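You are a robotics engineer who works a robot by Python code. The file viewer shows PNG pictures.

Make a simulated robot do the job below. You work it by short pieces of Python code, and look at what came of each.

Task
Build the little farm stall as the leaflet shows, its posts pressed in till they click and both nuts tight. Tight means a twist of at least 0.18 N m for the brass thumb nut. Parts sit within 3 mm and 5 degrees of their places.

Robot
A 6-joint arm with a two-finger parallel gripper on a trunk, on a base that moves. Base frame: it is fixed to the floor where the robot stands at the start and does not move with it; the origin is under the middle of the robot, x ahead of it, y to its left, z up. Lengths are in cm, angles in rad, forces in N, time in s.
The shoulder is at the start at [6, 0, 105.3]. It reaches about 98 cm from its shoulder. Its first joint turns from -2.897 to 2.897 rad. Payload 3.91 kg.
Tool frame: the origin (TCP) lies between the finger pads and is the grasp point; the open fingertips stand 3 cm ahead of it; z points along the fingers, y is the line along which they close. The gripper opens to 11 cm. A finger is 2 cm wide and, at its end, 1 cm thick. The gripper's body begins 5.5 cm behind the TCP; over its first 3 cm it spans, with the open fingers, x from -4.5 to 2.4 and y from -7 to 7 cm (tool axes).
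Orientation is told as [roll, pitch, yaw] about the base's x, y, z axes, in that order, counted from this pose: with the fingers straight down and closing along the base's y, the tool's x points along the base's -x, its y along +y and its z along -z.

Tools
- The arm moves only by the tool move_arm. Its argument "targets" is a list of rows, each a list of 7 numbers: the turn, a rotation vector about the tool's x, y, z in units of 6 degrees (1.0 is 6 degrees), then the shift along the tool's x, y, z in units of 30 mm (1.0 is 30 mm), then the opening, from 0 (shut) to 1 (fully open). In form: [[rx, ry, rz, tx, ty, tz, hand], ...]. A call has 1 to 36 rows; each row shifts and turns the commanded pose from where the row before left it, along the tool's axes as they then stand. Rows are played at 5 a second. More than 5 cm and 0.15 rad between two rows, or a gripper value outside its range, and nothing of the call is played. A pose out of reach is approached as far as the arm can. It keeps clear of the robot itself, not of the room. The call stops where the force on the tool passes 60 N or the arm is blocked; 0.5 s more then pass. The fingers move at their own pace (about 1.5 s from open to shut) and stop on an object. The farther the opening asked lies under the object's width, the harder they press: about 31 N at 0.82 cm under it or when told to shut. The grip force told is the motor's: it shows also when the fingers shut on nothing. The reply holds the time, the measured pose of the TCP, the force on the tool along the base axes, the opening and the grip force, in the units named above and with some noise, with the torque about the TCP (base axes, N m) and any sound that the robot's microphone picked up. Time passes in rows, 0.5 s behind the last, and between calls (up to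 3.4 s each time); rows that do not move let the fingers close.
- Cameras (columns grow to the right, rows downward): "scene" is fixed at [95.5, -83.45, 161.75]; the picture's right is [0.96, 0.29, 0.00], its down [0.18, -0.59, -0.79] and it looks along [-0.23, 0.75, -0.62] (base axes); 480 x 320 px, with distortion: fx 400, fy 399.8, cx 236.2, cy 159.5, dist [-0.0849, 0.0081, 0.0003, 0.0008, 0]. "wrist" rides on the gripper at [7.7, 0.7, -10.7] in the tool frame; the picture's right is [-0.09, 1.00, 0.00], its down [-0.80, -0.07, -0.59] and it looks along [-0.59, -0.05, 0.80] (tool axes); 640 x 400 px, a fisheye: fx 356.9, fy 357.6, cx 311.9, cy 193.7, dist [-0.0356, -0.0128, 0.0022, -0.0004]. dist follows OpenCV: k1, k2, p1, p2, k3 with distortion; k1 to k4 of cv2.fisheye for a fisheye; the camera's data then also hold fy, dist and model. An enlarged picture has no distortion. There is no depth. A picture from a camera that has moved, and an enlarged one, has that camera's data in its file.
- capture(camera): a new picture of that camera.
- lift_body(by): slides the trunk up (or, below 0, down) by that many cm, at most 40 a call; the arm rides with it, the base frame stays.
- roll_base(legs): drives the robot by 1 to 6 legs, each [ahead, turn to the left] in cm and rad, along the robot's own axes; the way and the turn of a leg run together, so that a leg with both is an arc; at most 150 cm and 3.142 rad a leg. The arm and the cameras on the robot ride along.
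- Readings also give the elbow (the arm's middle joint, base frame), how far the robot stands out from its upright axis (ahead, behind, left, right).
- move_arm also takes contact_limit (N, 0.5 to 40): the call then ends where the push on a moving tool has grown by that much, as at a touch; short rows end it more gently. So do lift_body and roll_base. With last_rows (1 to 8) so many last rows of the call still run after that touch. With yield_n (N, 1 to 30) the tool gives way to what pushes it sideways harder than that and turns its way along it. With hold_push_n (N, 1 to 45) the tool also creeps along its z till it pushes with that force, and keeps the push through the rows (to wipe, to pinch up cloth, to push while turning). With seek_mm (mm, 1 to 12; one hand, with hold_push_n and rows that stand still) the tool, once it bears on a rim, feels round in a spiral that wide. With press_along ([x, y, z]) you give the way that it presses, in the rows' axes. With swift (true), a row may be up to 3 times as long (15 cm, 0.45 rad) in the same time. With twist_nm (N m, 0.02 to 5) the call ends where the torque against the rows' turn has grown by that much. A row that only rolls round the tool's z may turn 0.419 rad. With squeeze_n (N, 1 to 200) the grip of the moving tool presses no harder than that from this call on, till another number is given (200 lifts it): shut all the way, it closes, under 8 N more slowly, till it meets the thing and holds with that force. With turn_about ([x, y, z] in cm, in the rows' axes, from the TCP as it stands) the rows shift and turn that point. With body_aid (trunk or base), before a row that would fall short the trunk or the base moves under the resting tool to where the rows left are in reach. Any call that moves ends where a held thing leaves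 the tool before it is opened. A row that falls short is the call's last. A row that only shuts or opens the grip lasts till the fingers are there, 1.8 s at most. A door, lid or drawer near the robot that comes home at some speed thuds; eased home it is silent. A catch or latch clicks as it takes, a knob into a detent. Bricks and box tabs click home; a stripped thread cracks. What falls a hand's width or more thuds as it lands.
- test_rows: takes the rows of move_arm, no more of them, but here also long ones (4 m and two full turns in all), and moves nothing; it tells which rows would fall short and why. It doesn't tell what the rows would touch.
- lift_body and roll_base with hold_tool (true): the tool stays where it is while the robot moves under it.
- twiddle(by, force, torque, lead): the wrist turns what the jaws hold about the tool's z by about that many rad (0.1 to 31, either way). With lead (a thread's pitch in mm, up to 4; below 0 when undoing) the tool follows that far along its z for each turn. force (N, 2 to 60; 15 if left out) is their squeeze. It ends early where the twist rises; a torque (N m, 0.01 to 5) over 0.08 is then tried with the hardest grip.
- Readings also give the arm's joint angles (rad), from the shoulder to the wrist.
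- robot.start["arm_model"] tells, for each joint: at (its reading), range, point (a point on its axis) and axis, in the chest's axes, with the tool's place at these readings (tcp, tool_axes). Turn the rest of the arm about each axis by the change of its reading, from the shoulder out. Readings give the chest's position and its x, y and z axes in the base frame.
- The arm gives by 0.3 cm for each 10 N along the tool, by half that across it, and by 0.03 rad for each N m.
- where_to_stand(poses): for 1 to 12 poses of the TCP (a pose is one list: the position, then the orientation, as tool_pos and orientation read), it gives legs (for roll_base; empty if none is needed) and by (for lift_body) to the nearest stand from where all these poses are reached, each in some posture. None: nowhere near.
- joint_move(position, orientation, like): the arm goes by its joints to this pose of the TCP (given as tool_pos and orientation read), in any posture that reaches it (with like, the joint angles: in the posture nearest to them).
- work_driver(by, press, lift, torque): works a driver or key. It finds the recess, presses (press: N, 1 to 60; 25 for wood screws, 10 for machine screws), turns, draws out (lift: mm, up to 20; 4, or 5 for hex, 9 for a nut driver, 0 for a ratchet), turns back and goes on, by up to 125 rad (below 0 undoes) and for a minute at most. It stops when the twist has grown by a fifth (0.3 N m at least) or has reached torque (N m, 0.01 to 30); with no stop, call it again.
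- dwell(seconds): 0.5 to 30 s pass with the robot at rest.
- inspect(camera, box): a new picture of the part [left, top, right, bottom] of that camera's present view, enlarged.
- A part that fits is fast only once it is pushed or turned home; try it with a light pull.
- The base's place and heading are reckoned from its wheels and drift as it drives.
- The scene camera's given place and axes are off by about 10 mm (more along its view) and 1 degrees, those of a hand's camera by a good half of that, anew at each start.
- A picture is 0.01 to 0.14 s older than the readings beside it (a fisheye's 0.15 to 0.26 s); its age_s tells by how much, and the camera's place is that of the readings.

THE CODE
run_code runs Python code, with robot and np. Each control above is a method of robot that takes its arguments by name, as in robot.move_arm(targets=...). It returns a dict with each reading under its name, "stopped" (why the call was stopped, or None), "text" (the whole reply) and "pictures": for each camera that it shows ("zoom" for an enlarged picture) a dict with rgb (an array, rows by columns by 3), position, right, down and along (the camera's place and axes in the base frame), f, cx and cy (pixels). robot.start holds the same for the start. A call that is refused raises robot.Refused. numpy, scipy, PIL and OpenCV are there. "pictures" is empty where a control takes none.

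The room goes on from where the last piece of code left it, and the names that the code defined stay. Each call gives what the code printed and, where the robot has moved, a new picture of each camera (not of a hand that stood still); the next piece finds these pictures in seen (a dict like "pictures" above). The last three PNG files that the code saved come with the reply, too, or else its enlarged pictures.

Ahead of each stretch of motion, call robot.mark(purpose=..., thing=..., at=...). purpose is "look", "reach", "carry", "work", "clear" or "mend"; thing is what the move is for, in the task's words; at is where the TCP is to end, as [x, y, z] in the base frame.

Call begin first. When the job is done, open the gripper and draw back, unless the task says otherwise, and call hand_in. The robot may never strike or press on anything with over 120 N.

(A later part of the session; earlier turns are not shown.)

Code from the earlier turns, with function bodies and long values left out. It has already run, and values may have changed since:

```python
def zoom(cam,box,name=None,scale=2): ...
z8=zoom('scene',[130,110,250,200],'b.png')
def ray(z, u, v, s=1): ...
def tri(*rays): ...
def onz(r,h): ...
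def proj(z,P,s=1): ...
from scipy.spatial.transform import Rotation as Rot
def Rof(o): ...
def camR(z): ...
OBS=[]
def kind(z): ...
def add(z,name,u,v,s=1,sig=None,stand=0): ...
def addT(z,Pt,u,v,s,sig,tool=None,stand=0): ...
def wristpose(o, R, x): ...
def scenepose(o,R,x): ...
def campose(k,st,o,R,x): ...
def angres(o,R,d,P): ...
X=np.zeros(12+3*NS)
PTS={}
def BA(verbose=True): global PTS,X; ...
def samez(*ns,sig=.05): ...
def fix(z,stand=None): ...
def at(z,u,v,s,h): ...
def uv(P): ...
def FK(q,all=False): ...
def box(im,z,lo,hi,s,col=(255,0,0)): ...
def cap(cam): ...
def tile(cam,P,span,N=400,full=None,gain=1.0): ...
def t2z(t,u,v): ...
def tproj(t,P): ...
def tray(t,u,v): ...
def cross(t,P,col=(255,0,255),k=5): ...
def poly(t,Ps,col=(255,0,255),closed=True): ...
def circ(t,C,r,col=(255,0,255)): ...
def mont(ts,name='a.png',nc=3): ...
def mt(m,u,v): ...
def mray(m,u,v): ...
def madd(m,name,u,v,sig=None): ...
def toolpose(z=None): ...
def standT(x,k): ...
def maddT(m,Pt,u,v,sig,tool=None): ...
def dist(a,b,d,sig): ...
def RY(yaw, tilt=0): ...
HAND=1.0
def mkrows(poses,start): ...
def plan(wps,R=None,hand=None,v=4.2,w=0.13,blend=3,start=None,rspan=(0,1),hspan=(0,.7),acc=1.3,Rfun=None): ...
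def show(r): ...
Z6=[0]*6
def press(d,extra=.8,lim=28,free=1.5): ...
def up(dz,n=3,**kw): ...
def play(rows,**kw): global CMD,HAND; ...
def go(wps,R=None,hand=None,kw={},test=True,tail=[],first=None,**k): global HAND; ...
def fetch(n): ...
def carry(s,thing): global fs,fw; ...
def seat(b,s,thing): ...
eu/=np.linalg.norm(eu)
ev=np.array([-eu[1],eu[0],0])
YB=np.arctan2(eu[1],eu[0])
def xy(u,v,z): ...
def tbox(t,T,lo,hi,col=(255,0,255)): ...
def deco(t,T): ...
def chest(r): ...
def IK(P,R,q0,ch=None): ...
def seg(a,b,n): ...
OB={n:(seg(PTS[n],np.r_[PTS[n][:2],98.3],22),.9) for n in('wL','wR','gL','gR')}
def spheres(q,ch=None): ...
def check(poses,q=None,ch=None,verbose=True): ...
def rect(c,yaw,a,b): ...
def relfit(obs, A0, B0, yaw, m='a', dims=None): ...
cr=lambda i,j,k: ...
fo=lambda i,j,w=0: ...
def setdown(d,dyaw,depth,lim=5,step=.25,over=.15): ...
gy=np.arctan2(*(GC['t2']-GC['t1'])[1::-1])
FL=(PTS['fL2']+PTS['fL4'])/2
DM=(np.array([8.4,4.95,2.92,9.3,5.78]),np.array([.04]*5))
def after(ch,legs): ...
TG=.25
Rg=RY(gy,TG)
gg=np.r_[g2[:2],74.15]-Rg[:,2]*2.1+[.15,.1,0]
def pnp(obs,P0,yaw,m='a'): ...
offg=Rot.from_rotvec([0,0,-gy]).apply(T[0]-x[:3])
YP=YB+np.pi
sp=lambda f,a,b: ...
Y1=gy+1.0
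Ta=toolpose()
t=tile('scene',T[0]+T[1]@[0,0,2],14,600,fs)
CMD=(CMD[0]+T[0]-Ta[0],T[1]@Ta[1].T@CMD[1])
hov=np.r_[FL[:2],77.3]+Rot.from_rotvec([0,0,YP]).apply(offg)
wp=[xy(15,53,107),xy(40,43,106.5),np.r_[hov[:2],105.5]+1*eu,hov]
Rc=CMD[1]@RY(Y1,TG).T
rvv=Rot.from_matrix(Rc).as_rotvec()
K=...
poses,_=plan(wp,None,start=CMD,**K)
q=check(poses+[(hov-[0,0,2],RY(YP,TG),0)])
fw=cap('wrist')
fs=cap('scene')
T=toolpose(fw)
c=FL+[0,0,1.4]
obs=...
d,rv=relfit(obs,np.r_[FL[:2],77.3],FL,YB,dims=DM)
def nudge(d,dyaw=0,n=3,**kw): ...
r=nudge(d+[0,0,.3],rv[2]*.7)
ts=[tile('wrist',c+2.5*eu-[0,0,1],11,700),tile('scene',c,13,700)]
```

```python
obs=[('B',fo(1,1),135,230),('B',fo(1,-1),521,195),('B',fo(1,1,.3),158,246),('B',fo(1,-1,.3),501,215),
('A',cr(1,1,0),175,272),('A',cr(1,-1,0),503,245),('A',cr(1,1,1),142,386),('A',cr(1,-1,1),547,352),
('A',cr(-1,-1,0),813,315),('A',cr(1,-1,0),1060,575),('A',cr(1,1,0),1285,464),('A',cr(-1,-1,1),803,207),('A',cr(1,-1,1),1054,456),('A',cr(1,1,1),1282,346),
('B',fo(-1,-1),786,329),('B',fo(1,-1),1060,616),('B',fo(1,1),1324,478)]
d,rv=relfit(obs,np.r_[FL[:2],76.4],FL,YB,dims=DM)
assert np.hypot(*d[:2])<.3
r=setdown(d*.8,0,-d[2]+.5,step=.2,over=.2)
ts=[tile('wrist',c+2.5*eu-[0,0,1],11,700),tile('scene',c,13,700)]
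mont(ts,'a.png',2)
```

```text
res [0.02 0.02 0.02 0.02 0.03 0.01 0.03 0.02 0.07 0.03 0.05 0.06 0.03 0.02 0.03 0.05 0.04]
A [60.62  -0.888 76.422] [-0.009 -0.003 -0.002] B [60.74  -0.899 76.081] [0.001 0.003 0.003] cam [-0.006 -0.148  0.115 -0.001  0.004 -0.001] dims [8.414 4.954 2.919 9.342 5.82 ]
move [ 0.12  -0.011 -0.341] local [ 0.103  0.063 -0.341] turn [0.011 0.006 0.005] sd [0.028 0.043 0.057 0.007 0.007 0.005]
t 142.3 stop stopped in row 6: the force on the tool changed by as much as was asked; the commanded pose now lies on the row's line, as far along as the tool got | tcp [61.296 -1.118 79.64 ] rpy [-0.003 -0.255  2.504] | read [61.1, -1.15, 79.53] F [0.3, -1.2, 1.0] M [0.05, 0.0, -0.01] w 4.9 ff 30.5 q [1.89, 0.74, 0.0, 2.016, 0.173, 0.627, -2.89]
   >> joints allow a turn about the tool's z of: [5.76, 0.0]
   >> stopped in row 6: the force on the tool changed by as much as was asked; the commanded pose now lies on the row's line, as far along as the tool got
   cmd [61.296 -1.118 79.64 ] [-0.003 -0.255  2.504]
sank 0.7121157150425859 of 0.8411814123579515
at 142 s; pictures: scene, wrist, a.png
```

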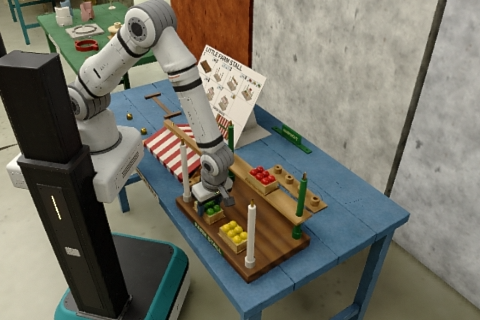

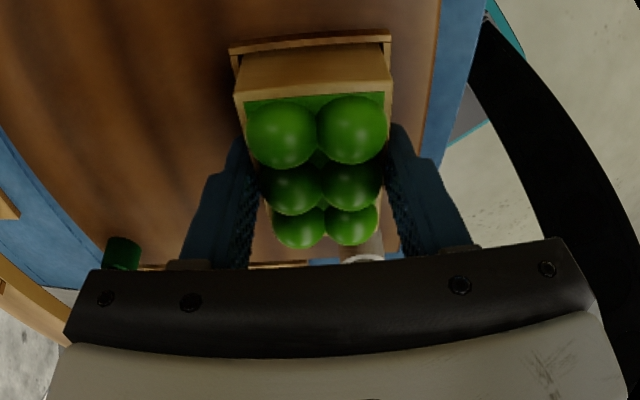

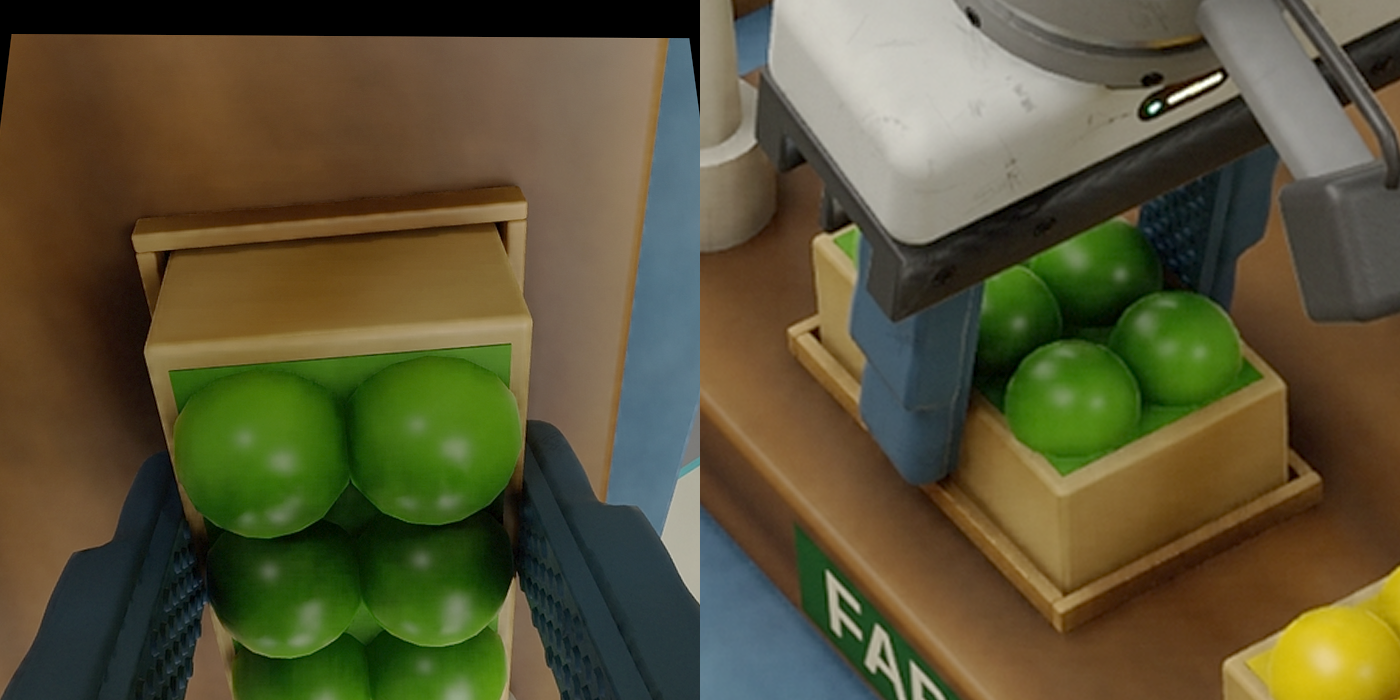

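```python
e2=PTS['rhBR']-PTS['rhFR'];e2[2]=0;e2/=np.linalg.norm(e2);e1=np.array([e2[1],-e2[0],0])
sL=at(z8,358,89,2,81.65);sR=at(z8,549,247,2,81.65);print(sL,sR,np.linalg.norm(sL-sR),np.arctan2(*(sR-sL)[1::-1]),np.arctan2(e1[1],e1[0]))
rcen=(PTS['rhBR']+PTS['rhFR'])/2-16*e1;print(rcen,(sL+sR)/2)
YR=-0.627+np.pi
p=CMD[0]
wp=[np.r_[p[:2],105.5]+1*eu,xy(38,43,106),np.r_[rcen[:2],103]+3*eu,np.r_[rcen[:2],94]]
K=dict(rspan=(.25,.8),blend=[5,8,6],acc=1.0,v=4.4,hspan=(.25,.7))
poses,_=plan(wp,RY(YR),start=CMD,**K);q=check(poses+[(np.r_[rcen[:2],z],RY(YR),0) for z in(88,85,82)])
go(wp+[np.r_[rcen[:2],81.5]],RY(YR),.45,test='only',**{**K,'blend':[5,8,6,1],'rspan':(.25,.7)})
```

```text
[32.738 35.798 81.65 ] [48.103 24.641 81.65 ] 18.988485282250338 -0.6280624136136431 -0.6271898893454776
[40.401 30.217 73.167] [40.42 30.22 81.65]
23 ikerr 0.0 {'wL': (4.2, 'fing', 9), 'wR': (8.4, 'cam', 3), 'gL': (4.8, 'fing', 10), 'gR': (16.5, 'cam', 3), 'leaf': (13.1, 'fing', 22)} 
  qmin [ 0.814 -0.056  0.     1.943  0.     0.144 -2.884] qmax [ 1.896  0.72   0.     2.501  0.165  1.131 -1.672]
23 every row is in reach
at 142 s; pictures: scene, wrist
```

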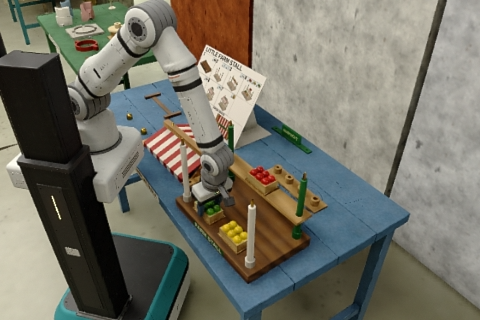

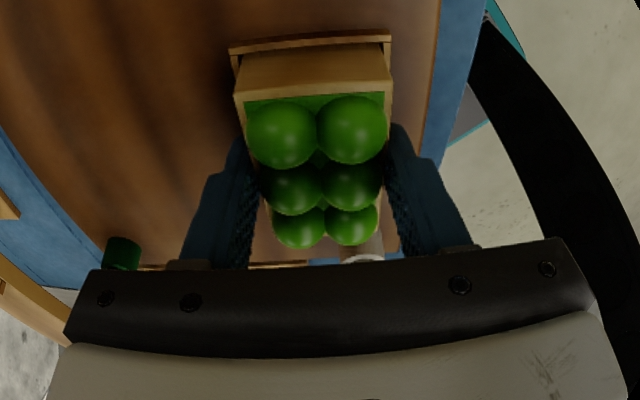

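```python
robot.mark(purpose='clear',thing='green crate',at=[p[0],p[1],105])
play([Z6+[0.66]])
robot.mark(purpose='reach',thing='roof',at=[*rcen[:2],81.7])
wp[-1]=np.r_[rcen[:2]-[.2,0],88]
r=go(wp,RY(YR),.42,**{**K,'rspan':(.25,.75)})
fw=cap('wrist');fs=cap('scene');T=toolpose(fw)
c=np.r_[rcen[:2],80.2]
ts=[tile('wrist',c,14,600,fw),tile('wrist',sL,8,600,fw),tile('scene',c+14*e1-[0,0,1],9,600,fs),tile('scene',FL+[0,0,1],13,600,fs)]
for t in ts[:3]: poly(t,rect(c,-.627,29,2.4));cross(t,sL);cross(t,sR)
mont(ts,'a.png',2)
```

```text
t 143.0 stop None | tcp [61.294 -1.071 79.603] rpy [ 0.001 -0.249  2.503] | read [61.09, -1.13, 79.51] F [-0.6, -0.6, 0.6] M [0.01, 0.0, 0.0] w 7.31 ff 0.1 q [1.887, 0.738, 0.0, 2.019, 0.164, 0.62, -2.88]
   >> mean force: [0.17, 0.14, 0.14]
   >> joints allow a turn about the tool's z of: [5.76, 0.0]
   cmd [60.967 -1.184 79.64 ] [-0.    -0.25   2.505]
t 147.7 stop None | tcp [40.182 30.368 88.077] rpy [0.003 0.001 2.516] | read [40.19, 30.28, 88.07] F [-0.1, 0.0, 0.9] M [0.01, -0.03, -0.01] w 4.62 ff 0.1 q [0.806, 0.311, 0.0, 2.498, -0.009, 0.335, -1.66]
   >> joints allow a turn about the tool's z of: [4.712, -1.222]
   cmd [40.201 30.217 88.   ] [0.    0.    2.515]
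at 148 s; pictures: scene, wrist, a.png
```

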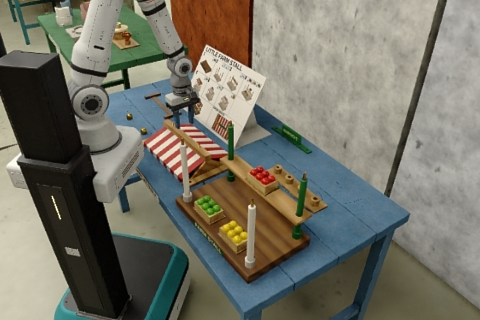

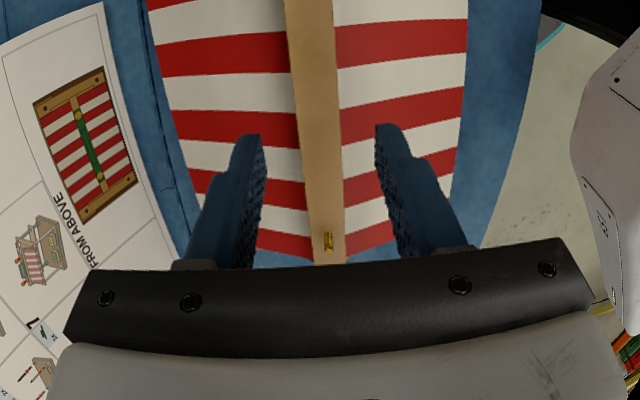

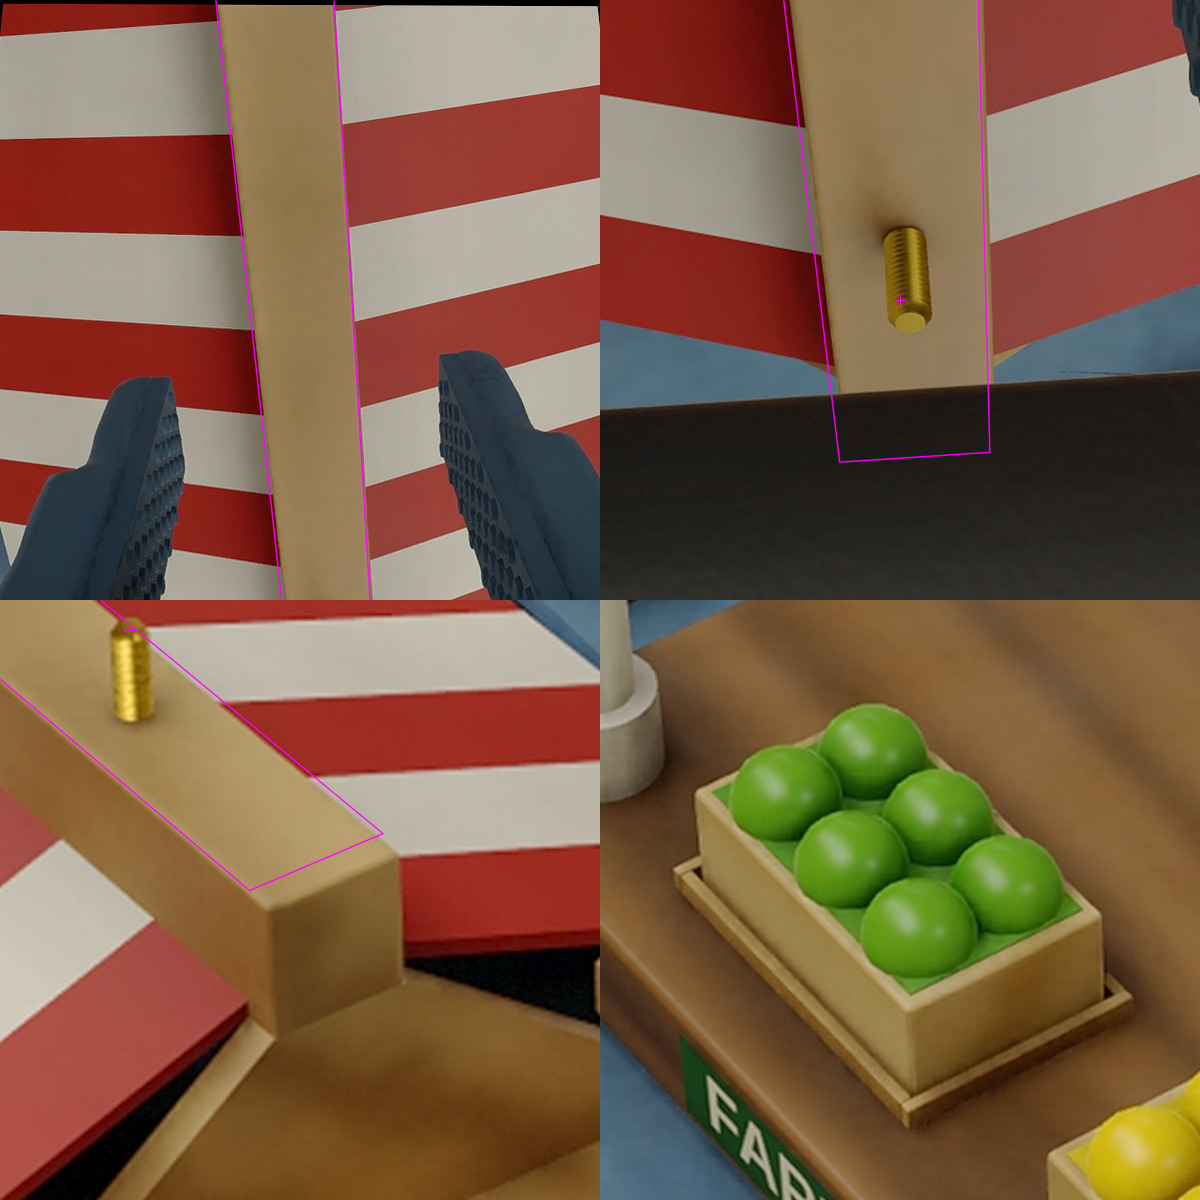

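```python
cs=np.mean([onz(mray('a',u,v),78.2) for u,v in((241,236),(251,330),(350,227),(356,321))],0)
st=onz(mray('a',909.5,322),81.7)+9.5*e1;print(cs,st,T[0])
cc=(cs+st)/2
tgt=np.r_[(CMD[0]+cc-T[0])[:2],81.7]
r=go([tgt],None,.36,v=2,acc=.7)
fs=cap('scene');fw=cap('wrist');T=toolpose(fw)
ts=[tile('wrist',T[0]-[0,0,2],10,600,fw),tile('scene',T[0]-[0,0,2],9,600,fs)];mont(ts,'a.png',2)
assert np.linalg.norm(r['contact_force'])<2.5
r=play([Z6+[0]])
```

```text
[40.206 30.339 78.2  ] [40.059 30.361 81.7  ] [40.182 30.368 88.077]
t 149.3 stop None | tcp [40.412 30.351 81.76 ] rpy [0.004 0.002 2.518] | read [40.33, 30.34, 81.6] F [0.1, 0.7, -0.2] M [0.03, -0.01, 0.0] w 3.99 ff 0.1 q [0.806, 0.513, 0.0, 2.494, -0.019, 0.138, -1.648]
   >> joints allow a turn about the tool's z of: [4.712, -1.396]
   cmd [40.151 30.199 81.7  ] [0.    0.    2.515]
t 150.3 stop None | tcp [40.392 30.352 81.75 ] rpy [0.004 0.002 2.518] | read [40.3, 30.33, 81.59] F [0.7, -0.5, 0.2] M [-0.07, -0.06, 0.0] w 2.34 ff 31.4 q [0.806, 0.513, 0.0, 2.496, -0.021, 0.136, -1.648]
   >> mean force: [-0.43, -0.26, 0.28]
   >> joints allow a turn about the tool's z of: [4.712, -1.396]
   cmd [40.151 30.199 81.7  ] [0.    0.    2.515]
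at 150 s; pictures: scene, wrist, a.png
```

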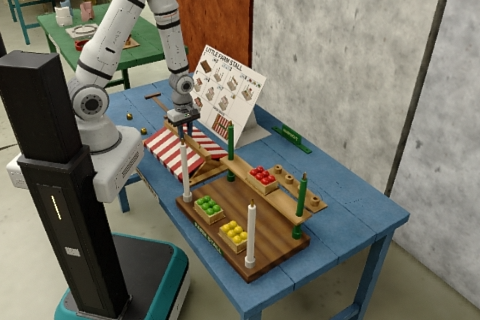

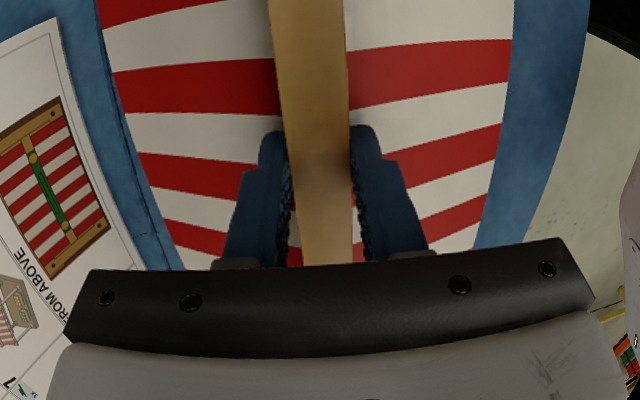

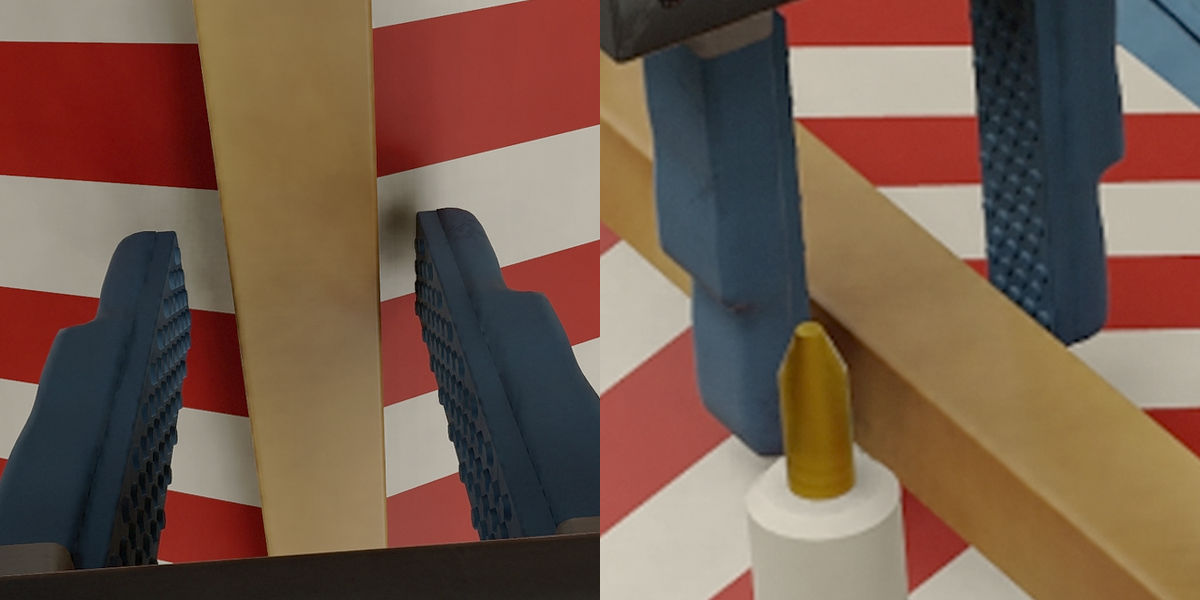

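```python
pc=np.mean([PTS[n] for n in('wL','wR','gL','gR')],0);print(pc)
tgt=np.r_[pc[:2]-[.25,0],109.3]
robot.mark(purpose='carry',thing='roof',at=[tgt[0],tgt[1],106.2])
p=CMD[0]
wp=[np.r_[p[:2],112]+.5*ev,np.r_[tgt[:2],111.5],tgt]
r=go(wp,RY(YP),blend=[4,2],acc=.6,v=3.2)
def roofview(h):
    global fs,fw
    fs=cap('scene');fw=cap('wrist');T=toolpose(fw);ts=[]
    for n in('wR','gR','wL'):
        P=np.r_[PTS[n][:2],T[0][2]-h];t=tile('scene',P-[0,0,1],8,600,fs);circ(t,P,.5);cross(t,np.r_[PTS[n][:2],98.8]);ts.append(t)
    t=tile('wrist',T[0]-[0,0,2],10,600,fw);ts.append(t)
    mont(ts,'a.png',2);ts=[]
    for s in(-1,1):
        P=np.r_[pc[:2],T[0][2]-h+8.5]+s*9.5*eu;t=tile('scene',P,8,600,fs);cross(t,P);ts.append(t)
    mont(ts,'b.png',2)
roofview(8.55)
```

```text
[70.066  0.296 77.68 ]
t 156.3 stop None | tcp [ 70.185   0.581 109.284] rpy [0.003 0.002 2.509] | read [70.01, 0.42, 109.21] F [0.0, 0.4, -2.5] M [0.0, 0.03, -0.01] w 2.34 ff 30.9 q [1.777, 0.314, 0.0, 1.7, -0.005, 1.127, -2.627]
   >> joints allow a turn about the tool's z of: [5.585, -0.349]
   cmd [ 69.816   0.296 109.3  ] [0.    0.    2.504]
at 156 s; pictures: scene, wrist, a.png, b.png
```

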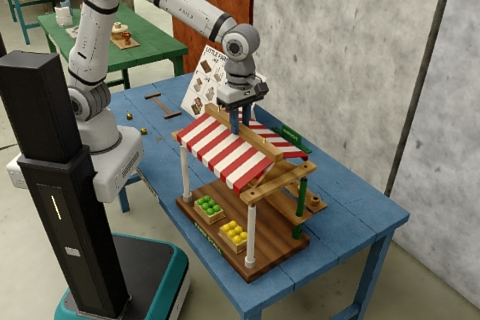

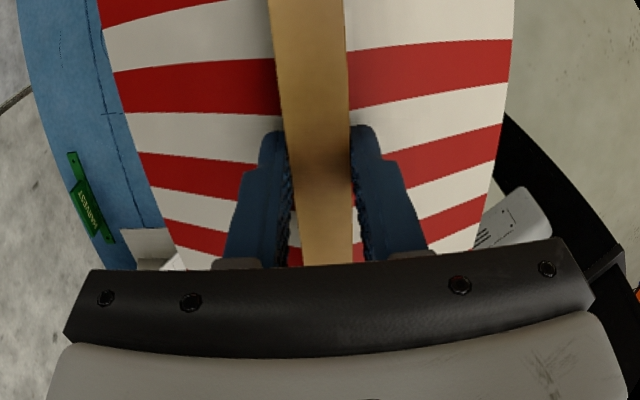

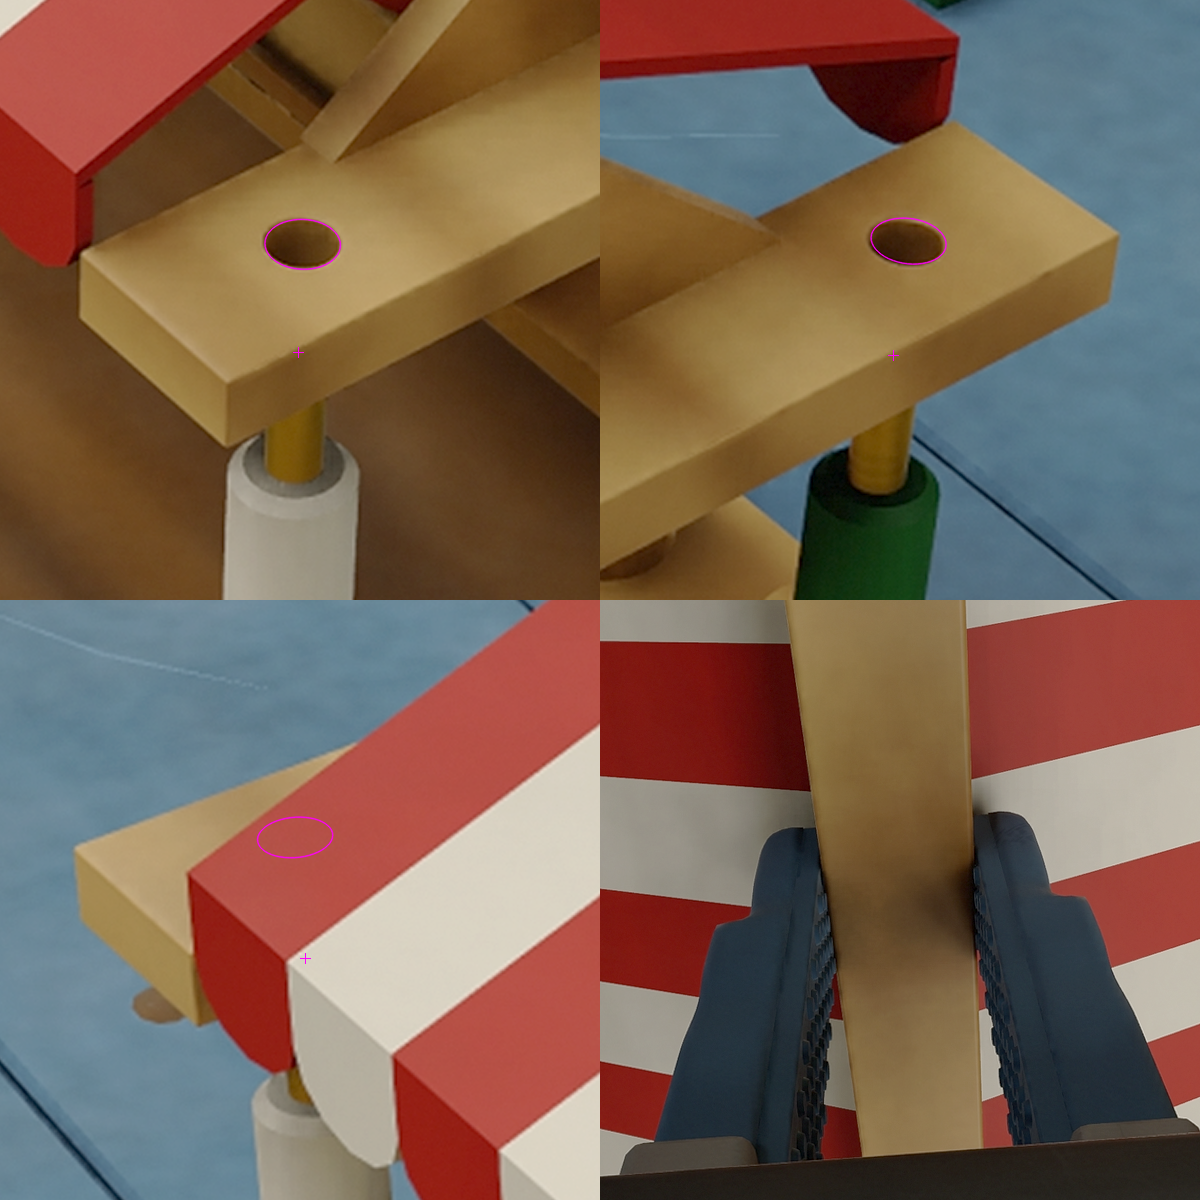

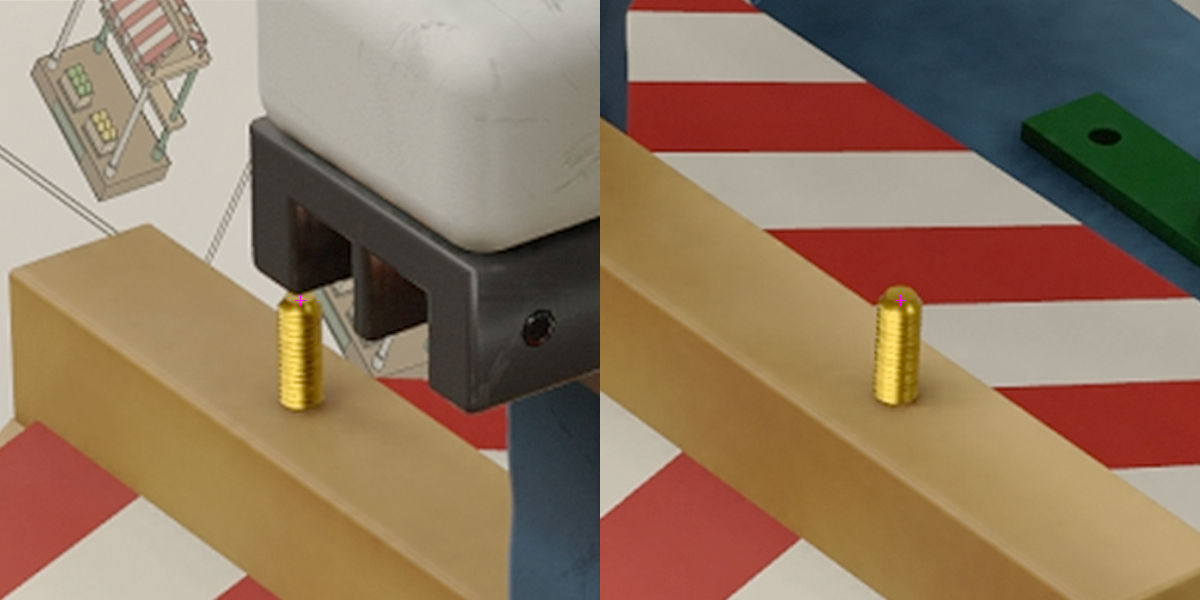

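```python
r=setdown([0,0],0,3.15,lim=10,step=.3,over=.35)
roofview(8.55)
```

```text
t 159.4 stop stopped in row 12: the force on the tool changed by as much as was asked; the commanded pose now lies on the row's line, as far along as the tool got | tcp [ 70.147   0.48  106.488] rpy [0.002 0.001 2.511] | read [70.06, 0.42, 106.38] F [0.5, 0.2, -2.0] M [-0.02, -0.11, 0.04] w 2.34 ff 31.4 q [1.777, 0.34, 0.0, 1.742, -0.003, 1.059, -2.628]
   >> joints allow a turn about the tool's z of: [5.585, -0.349]
   >> stopped in row 12: the force on the tool changed by as much as was asked; the commanded pose now lies on the row's line, as far along as the tool got
   cmd [ 70.147   0.48  106.488] [0.002 0.001 2.511]
sank 2.7963532284997683 of 3.15
at 159 s; pictures: scene, wrist, a.png, b.png
```

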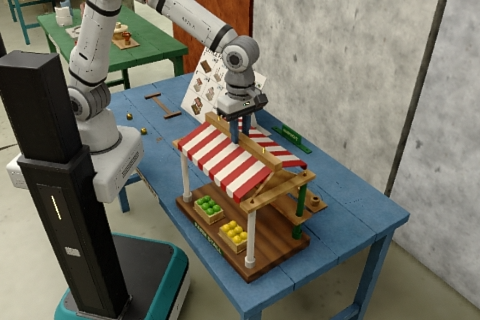

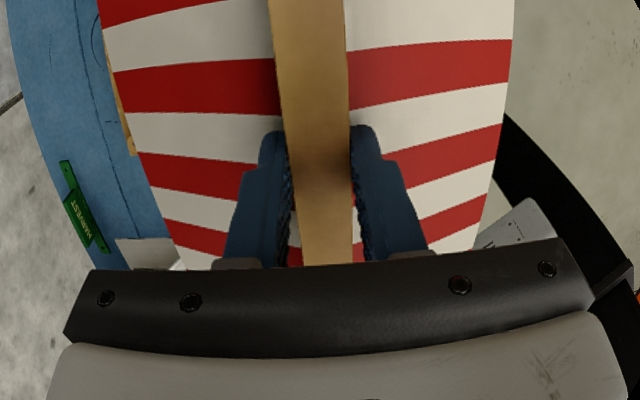

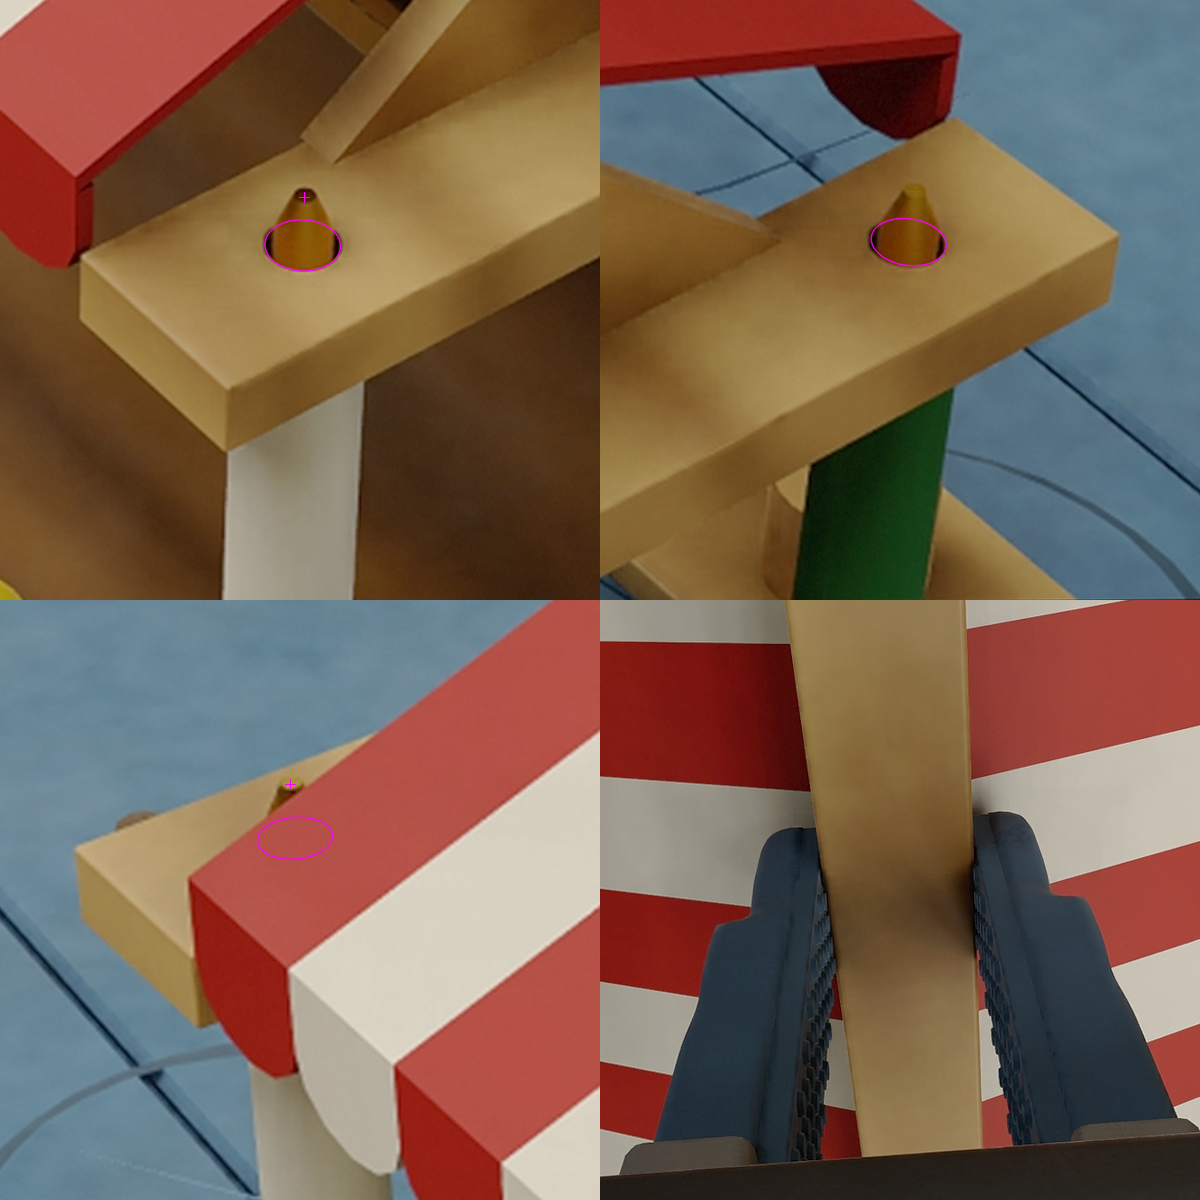

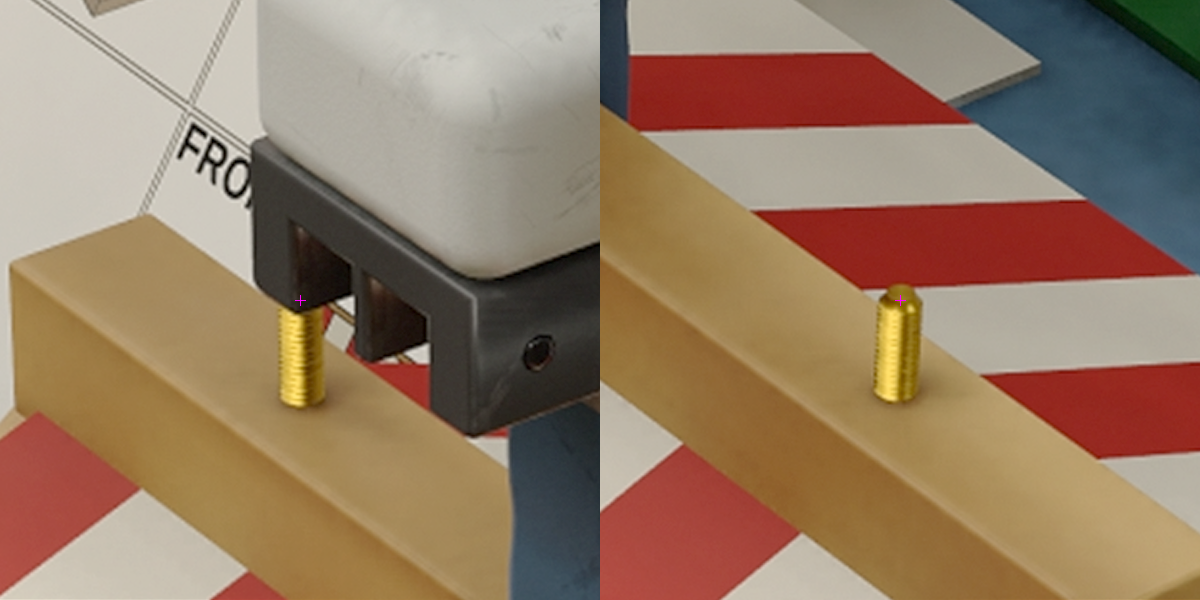

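```python
rs=[]
for k,st,o,R,dd,nn,s in OBS:
    if nn=='sgR':
        oo,RR=campose(k,st,o,R,X);rs.append(onz((oo,RR@dd),72.4))
sgR=np.mean(rs,0);sgL=PTS['sgL'];print(rs,np.linalg.norm(sgR-sgL));sy=np.arctan2(*(sgR-sgL)[1::-1]);es=np.array([np.cos(sy),np.sin(sy),0]);sc=(sgL+sgR)/2;print(sc,sy)
OB['roof']=(np.array([pc*[1,1,0]+a*eu+b*ev+[0,0,(105 if abs(b)<1.3 else 103.6-abs(b)*.47)] for a in np.linspace(-17,17,18) for b in np.linspace(-10.5,10.5,15)]),.5)
gs=np.r_[(sc+4.1*es)[:2]-[.25,0],76.6]
p=CMD[0]
wp=[np.r_[p[:2],112.5],xy(46,66,109),np.r_[gs[:2],98]+1.5*eu,np.r_[gs[:2],84]]
K=dict(rspan=(.15,.8),blend=[3,10,7],acc=1.0,v=4.2,hspan=(.25,.7))
poses,_=plan(wp,RY(sy+np.pi),start=CMD,**K);q=check(poses[2:]+[(np.r_[gs[:2],z],RY(sy+np.pi),0) for z in(80,76.3)])
go(wp[:-1]+[gs],RY(sy+np.pi),.36,test='only',**K)
```

```text
[array([83.938, 45.92 , 72.4  ]), array([83.969, 45.944, 72.4  ])] 19.059092928242134
[76.543 51.923 72.375] -0.6799114895351392
21 ikerr 0.0 {'wL': (17.4, 'fing', 0), 'wR': (18.0, 'fing', 0), 'gL': (11.4, 'fing', 5), 'gR': (17.9, 'fing', 0), 'leaf': (5.2, 'fore', 20), 'roof': (3.3, 'fing', 1)} 
  qmin [ 1.039  0.295  0.     0.761 -0.     1.054 -2.62 ] qmax [ 1.774  1.314  0.     1.669  0.     1.323 -1.844]
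23 every row is in reach
at 159 s; pictures: scene, wrist
```

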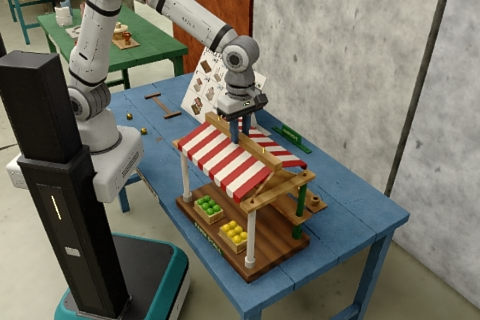

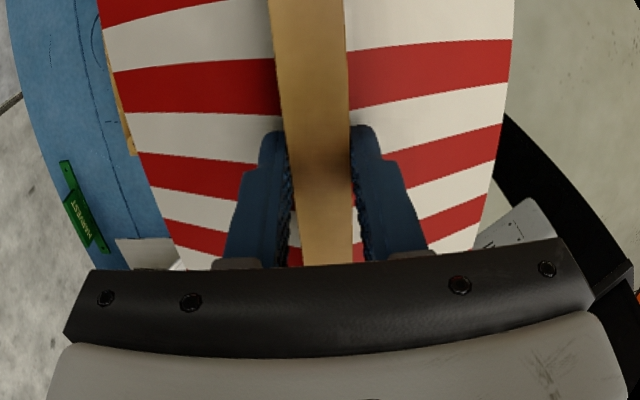

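```python
robot.mark(purpose='clear',thing='roof',at=[p[0],p[1],112])
play([Z6+[0.38]])
robot.mark(purpose='reach',thing='sign',at=list(gs))
r=go(wp,RY(sy+np.pi),.36,**K)
fw=cap('wrist');fs=cap('scene');T=toolpose(fw)
ts=[tile('wrist',sc+3*es+[0,0,3],16,600,fw,1.3),tile('wrist',sc-6*es+[0,0,2],14,600,fw,1.3)]
for t in ts:
    circ(t,sgL,.38);circ(t,sgR,.38);poly(t,rect(sc+[0,0,4],sy,11,1.2))
for s in(-1,1):
    P=np.r_[pc[:2],106.4]+s*9.5*eu;t=tile('scene',P,6,600,fs);cross(t,P);ts.append(t)
mont(ts,'a.png',2)
ts=[]
for n in('wR','gR','wL'):
    P=np.r_[PTS[n][:2],97.9];t=tile('scene',P-[0,0,1],8,400,fs);circ(t,P,.5);cross(t,np.r_[PTS[n][:2],98.8]);ts.append(t)
mont(ts,'b.png')
```

```text
t 160.2 stop None | tcp [ 70.166   0.479 106.468] rpy [0.002 0.001 2.511] | read [70.07, 0.41, 106.37] F [-0.4, -0.3, 0.3] M [0.0, -0.01, -0.03] w 4.16 ff 0.1 q [1.777, 0.34, 0.0, 1.742, -0.003, 1.059, -2.628]
   >> mean force: [-0.03, 0.08, -0.46]
   >> joints allow a turn about the tool's z of: [5.585, -0.349]
   cmd [ 69.816   0.296 106.488] [0.    0.    2.504]
t 164.9 stop None | tcp [79.643 49.645 83.872] rpy [-0.001 -0.     2.464] | read [79.56, 49.46, 83.75] F [0.3, 1.3, 0.1] M [0.01, 0.02, 0.01] w 3.84 ff 0.0 q [1.037, 1.203, 0.0, 0.796, -0.002, 1.143, -1.845]
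   >> joints allow a turn about the tool's z of: [4.712, -1.047]
   cmd [79.481 49.346 84.   ] [0.    0.    2.462]
at 165 s; pictures: scene, wrist, a.png, b.png
```

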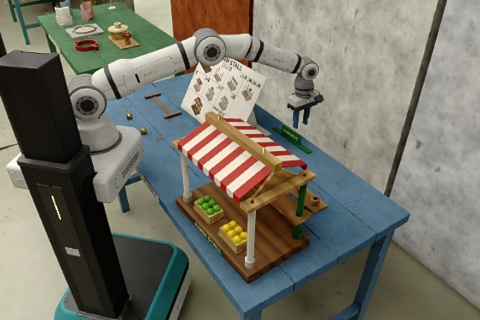

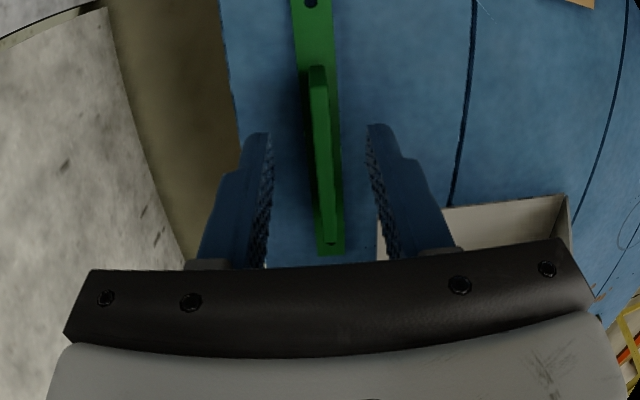

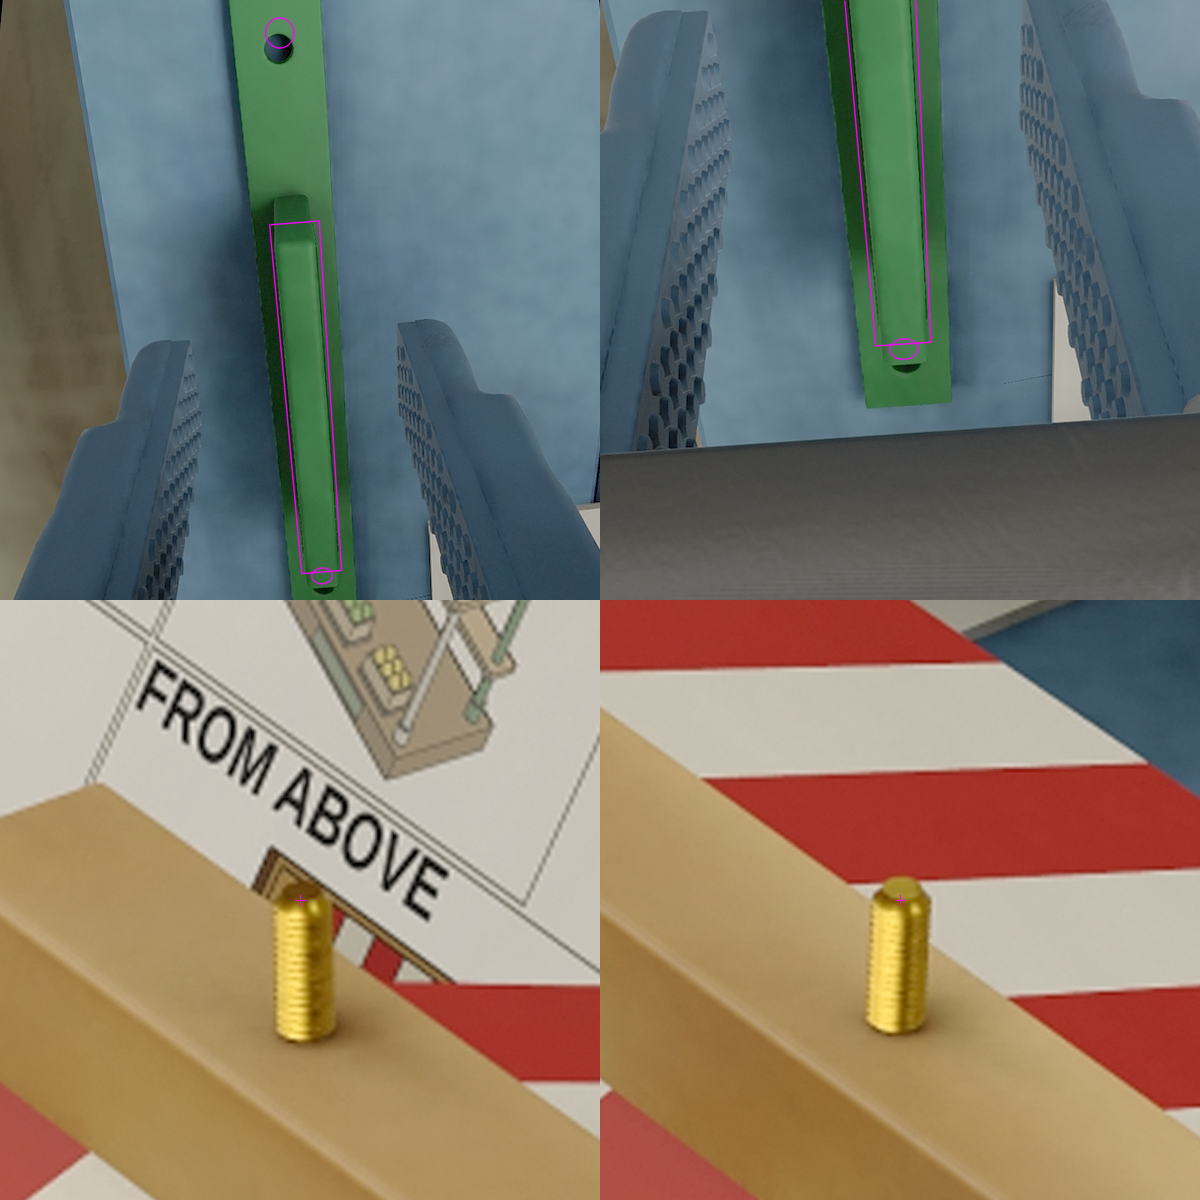

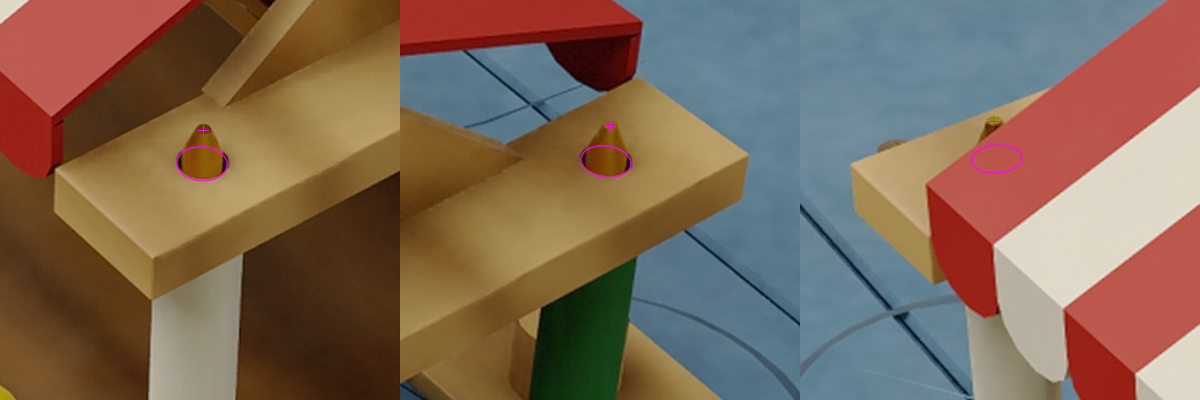

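```python
stL,stR=onz(mray('a',301,894),106.5),onz(mray('a',902,889),106.5);print(stL,stR,np.linalg.norm(stL-stR))
SRAY=(mray('a',301,894),mray('a',902,889))
h=onz(mray('a',278,49),72.35);print(T[1].T@(h-T[0]))
far=onz(mray('a',908,405),72.35);print(np.arctan2(*(h-far)[1::-1]),sy)
tgt=np.r_[(CMD[0]+h-5.2*es-T[0])[:2],76.7];print(tgt-CMD[0])
r=go([tgt],None,.28,v=2.2,acc=.7)
assert np.linalg.norm(r['contact_force'])<2.5
fw=cap('wrist');T=toolpose(fw);t0=tile('wrist',T[0]+T[1]@[2,0,3],10,600,fw,1.3)
r=play([Z6+[0]])
fw=cap('wrist');fs=cap('scene');T=toolpose(fw)
t1=tile('wrist',T[0]+T[1]@[5.2,0,4.3],5,600,fw,1.3);circ(t1,T[0]+T[1]@[5.2,0,4.3],.38)
mont([t0,t1,tile('scene',sc+5*es+[0,0,2],14,600,fs,1.3)],'a.png',2)
```

```text
[ 62.464   5.908 106.5  ] [ 77.701  -5.31  106.5  ] 18.921587744848196
[ 5.268  0.139 11.521]
-0.6754526537241389 -0.6799114895351392
[-0.018 -0.128 -7.3  ]
t 166.7 stop None | tcp [79.496 49.377 76.512] rpy [ 0.    -0.     2.466] | read [79.54, 49.33, 76.31] F [-0.4, -0.1, -0.4] M [-0.01, 0.0, -0.02] w 3.15 ff 0.0 q [1.038, 1.312, 0.0, 0.771, -0.002, 1.056, -1.847]
   >> joints allow a turn about the tool's z of: [4.712, -1.047]
   cmd [79.463 49.217 76.7  ] [0.    0.    2.462]
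t 167.5 stop None | tcp [79.654 49.363 76.44 ] rpy [0.001 0.001 2.466] | read [79.47, 49.21, 76.39] F [1.5, 0.9, 0.0] M [0.03, 0.01, -0.02] w 0.93 ff 31.5 q [1.038, 1.312, 0.0, 0.773, -0.002, 1.058, -1.847]
   >> mean force: [-0.06, -0.15, 0.04]
   >> joints allow a turn about the tool's z of: [4.712, -1.047]
   cmd [79.463 49.217 76.7  ] [0.    0.    2.462]
at 168 s; pictures: scene, wrist, a.png
```

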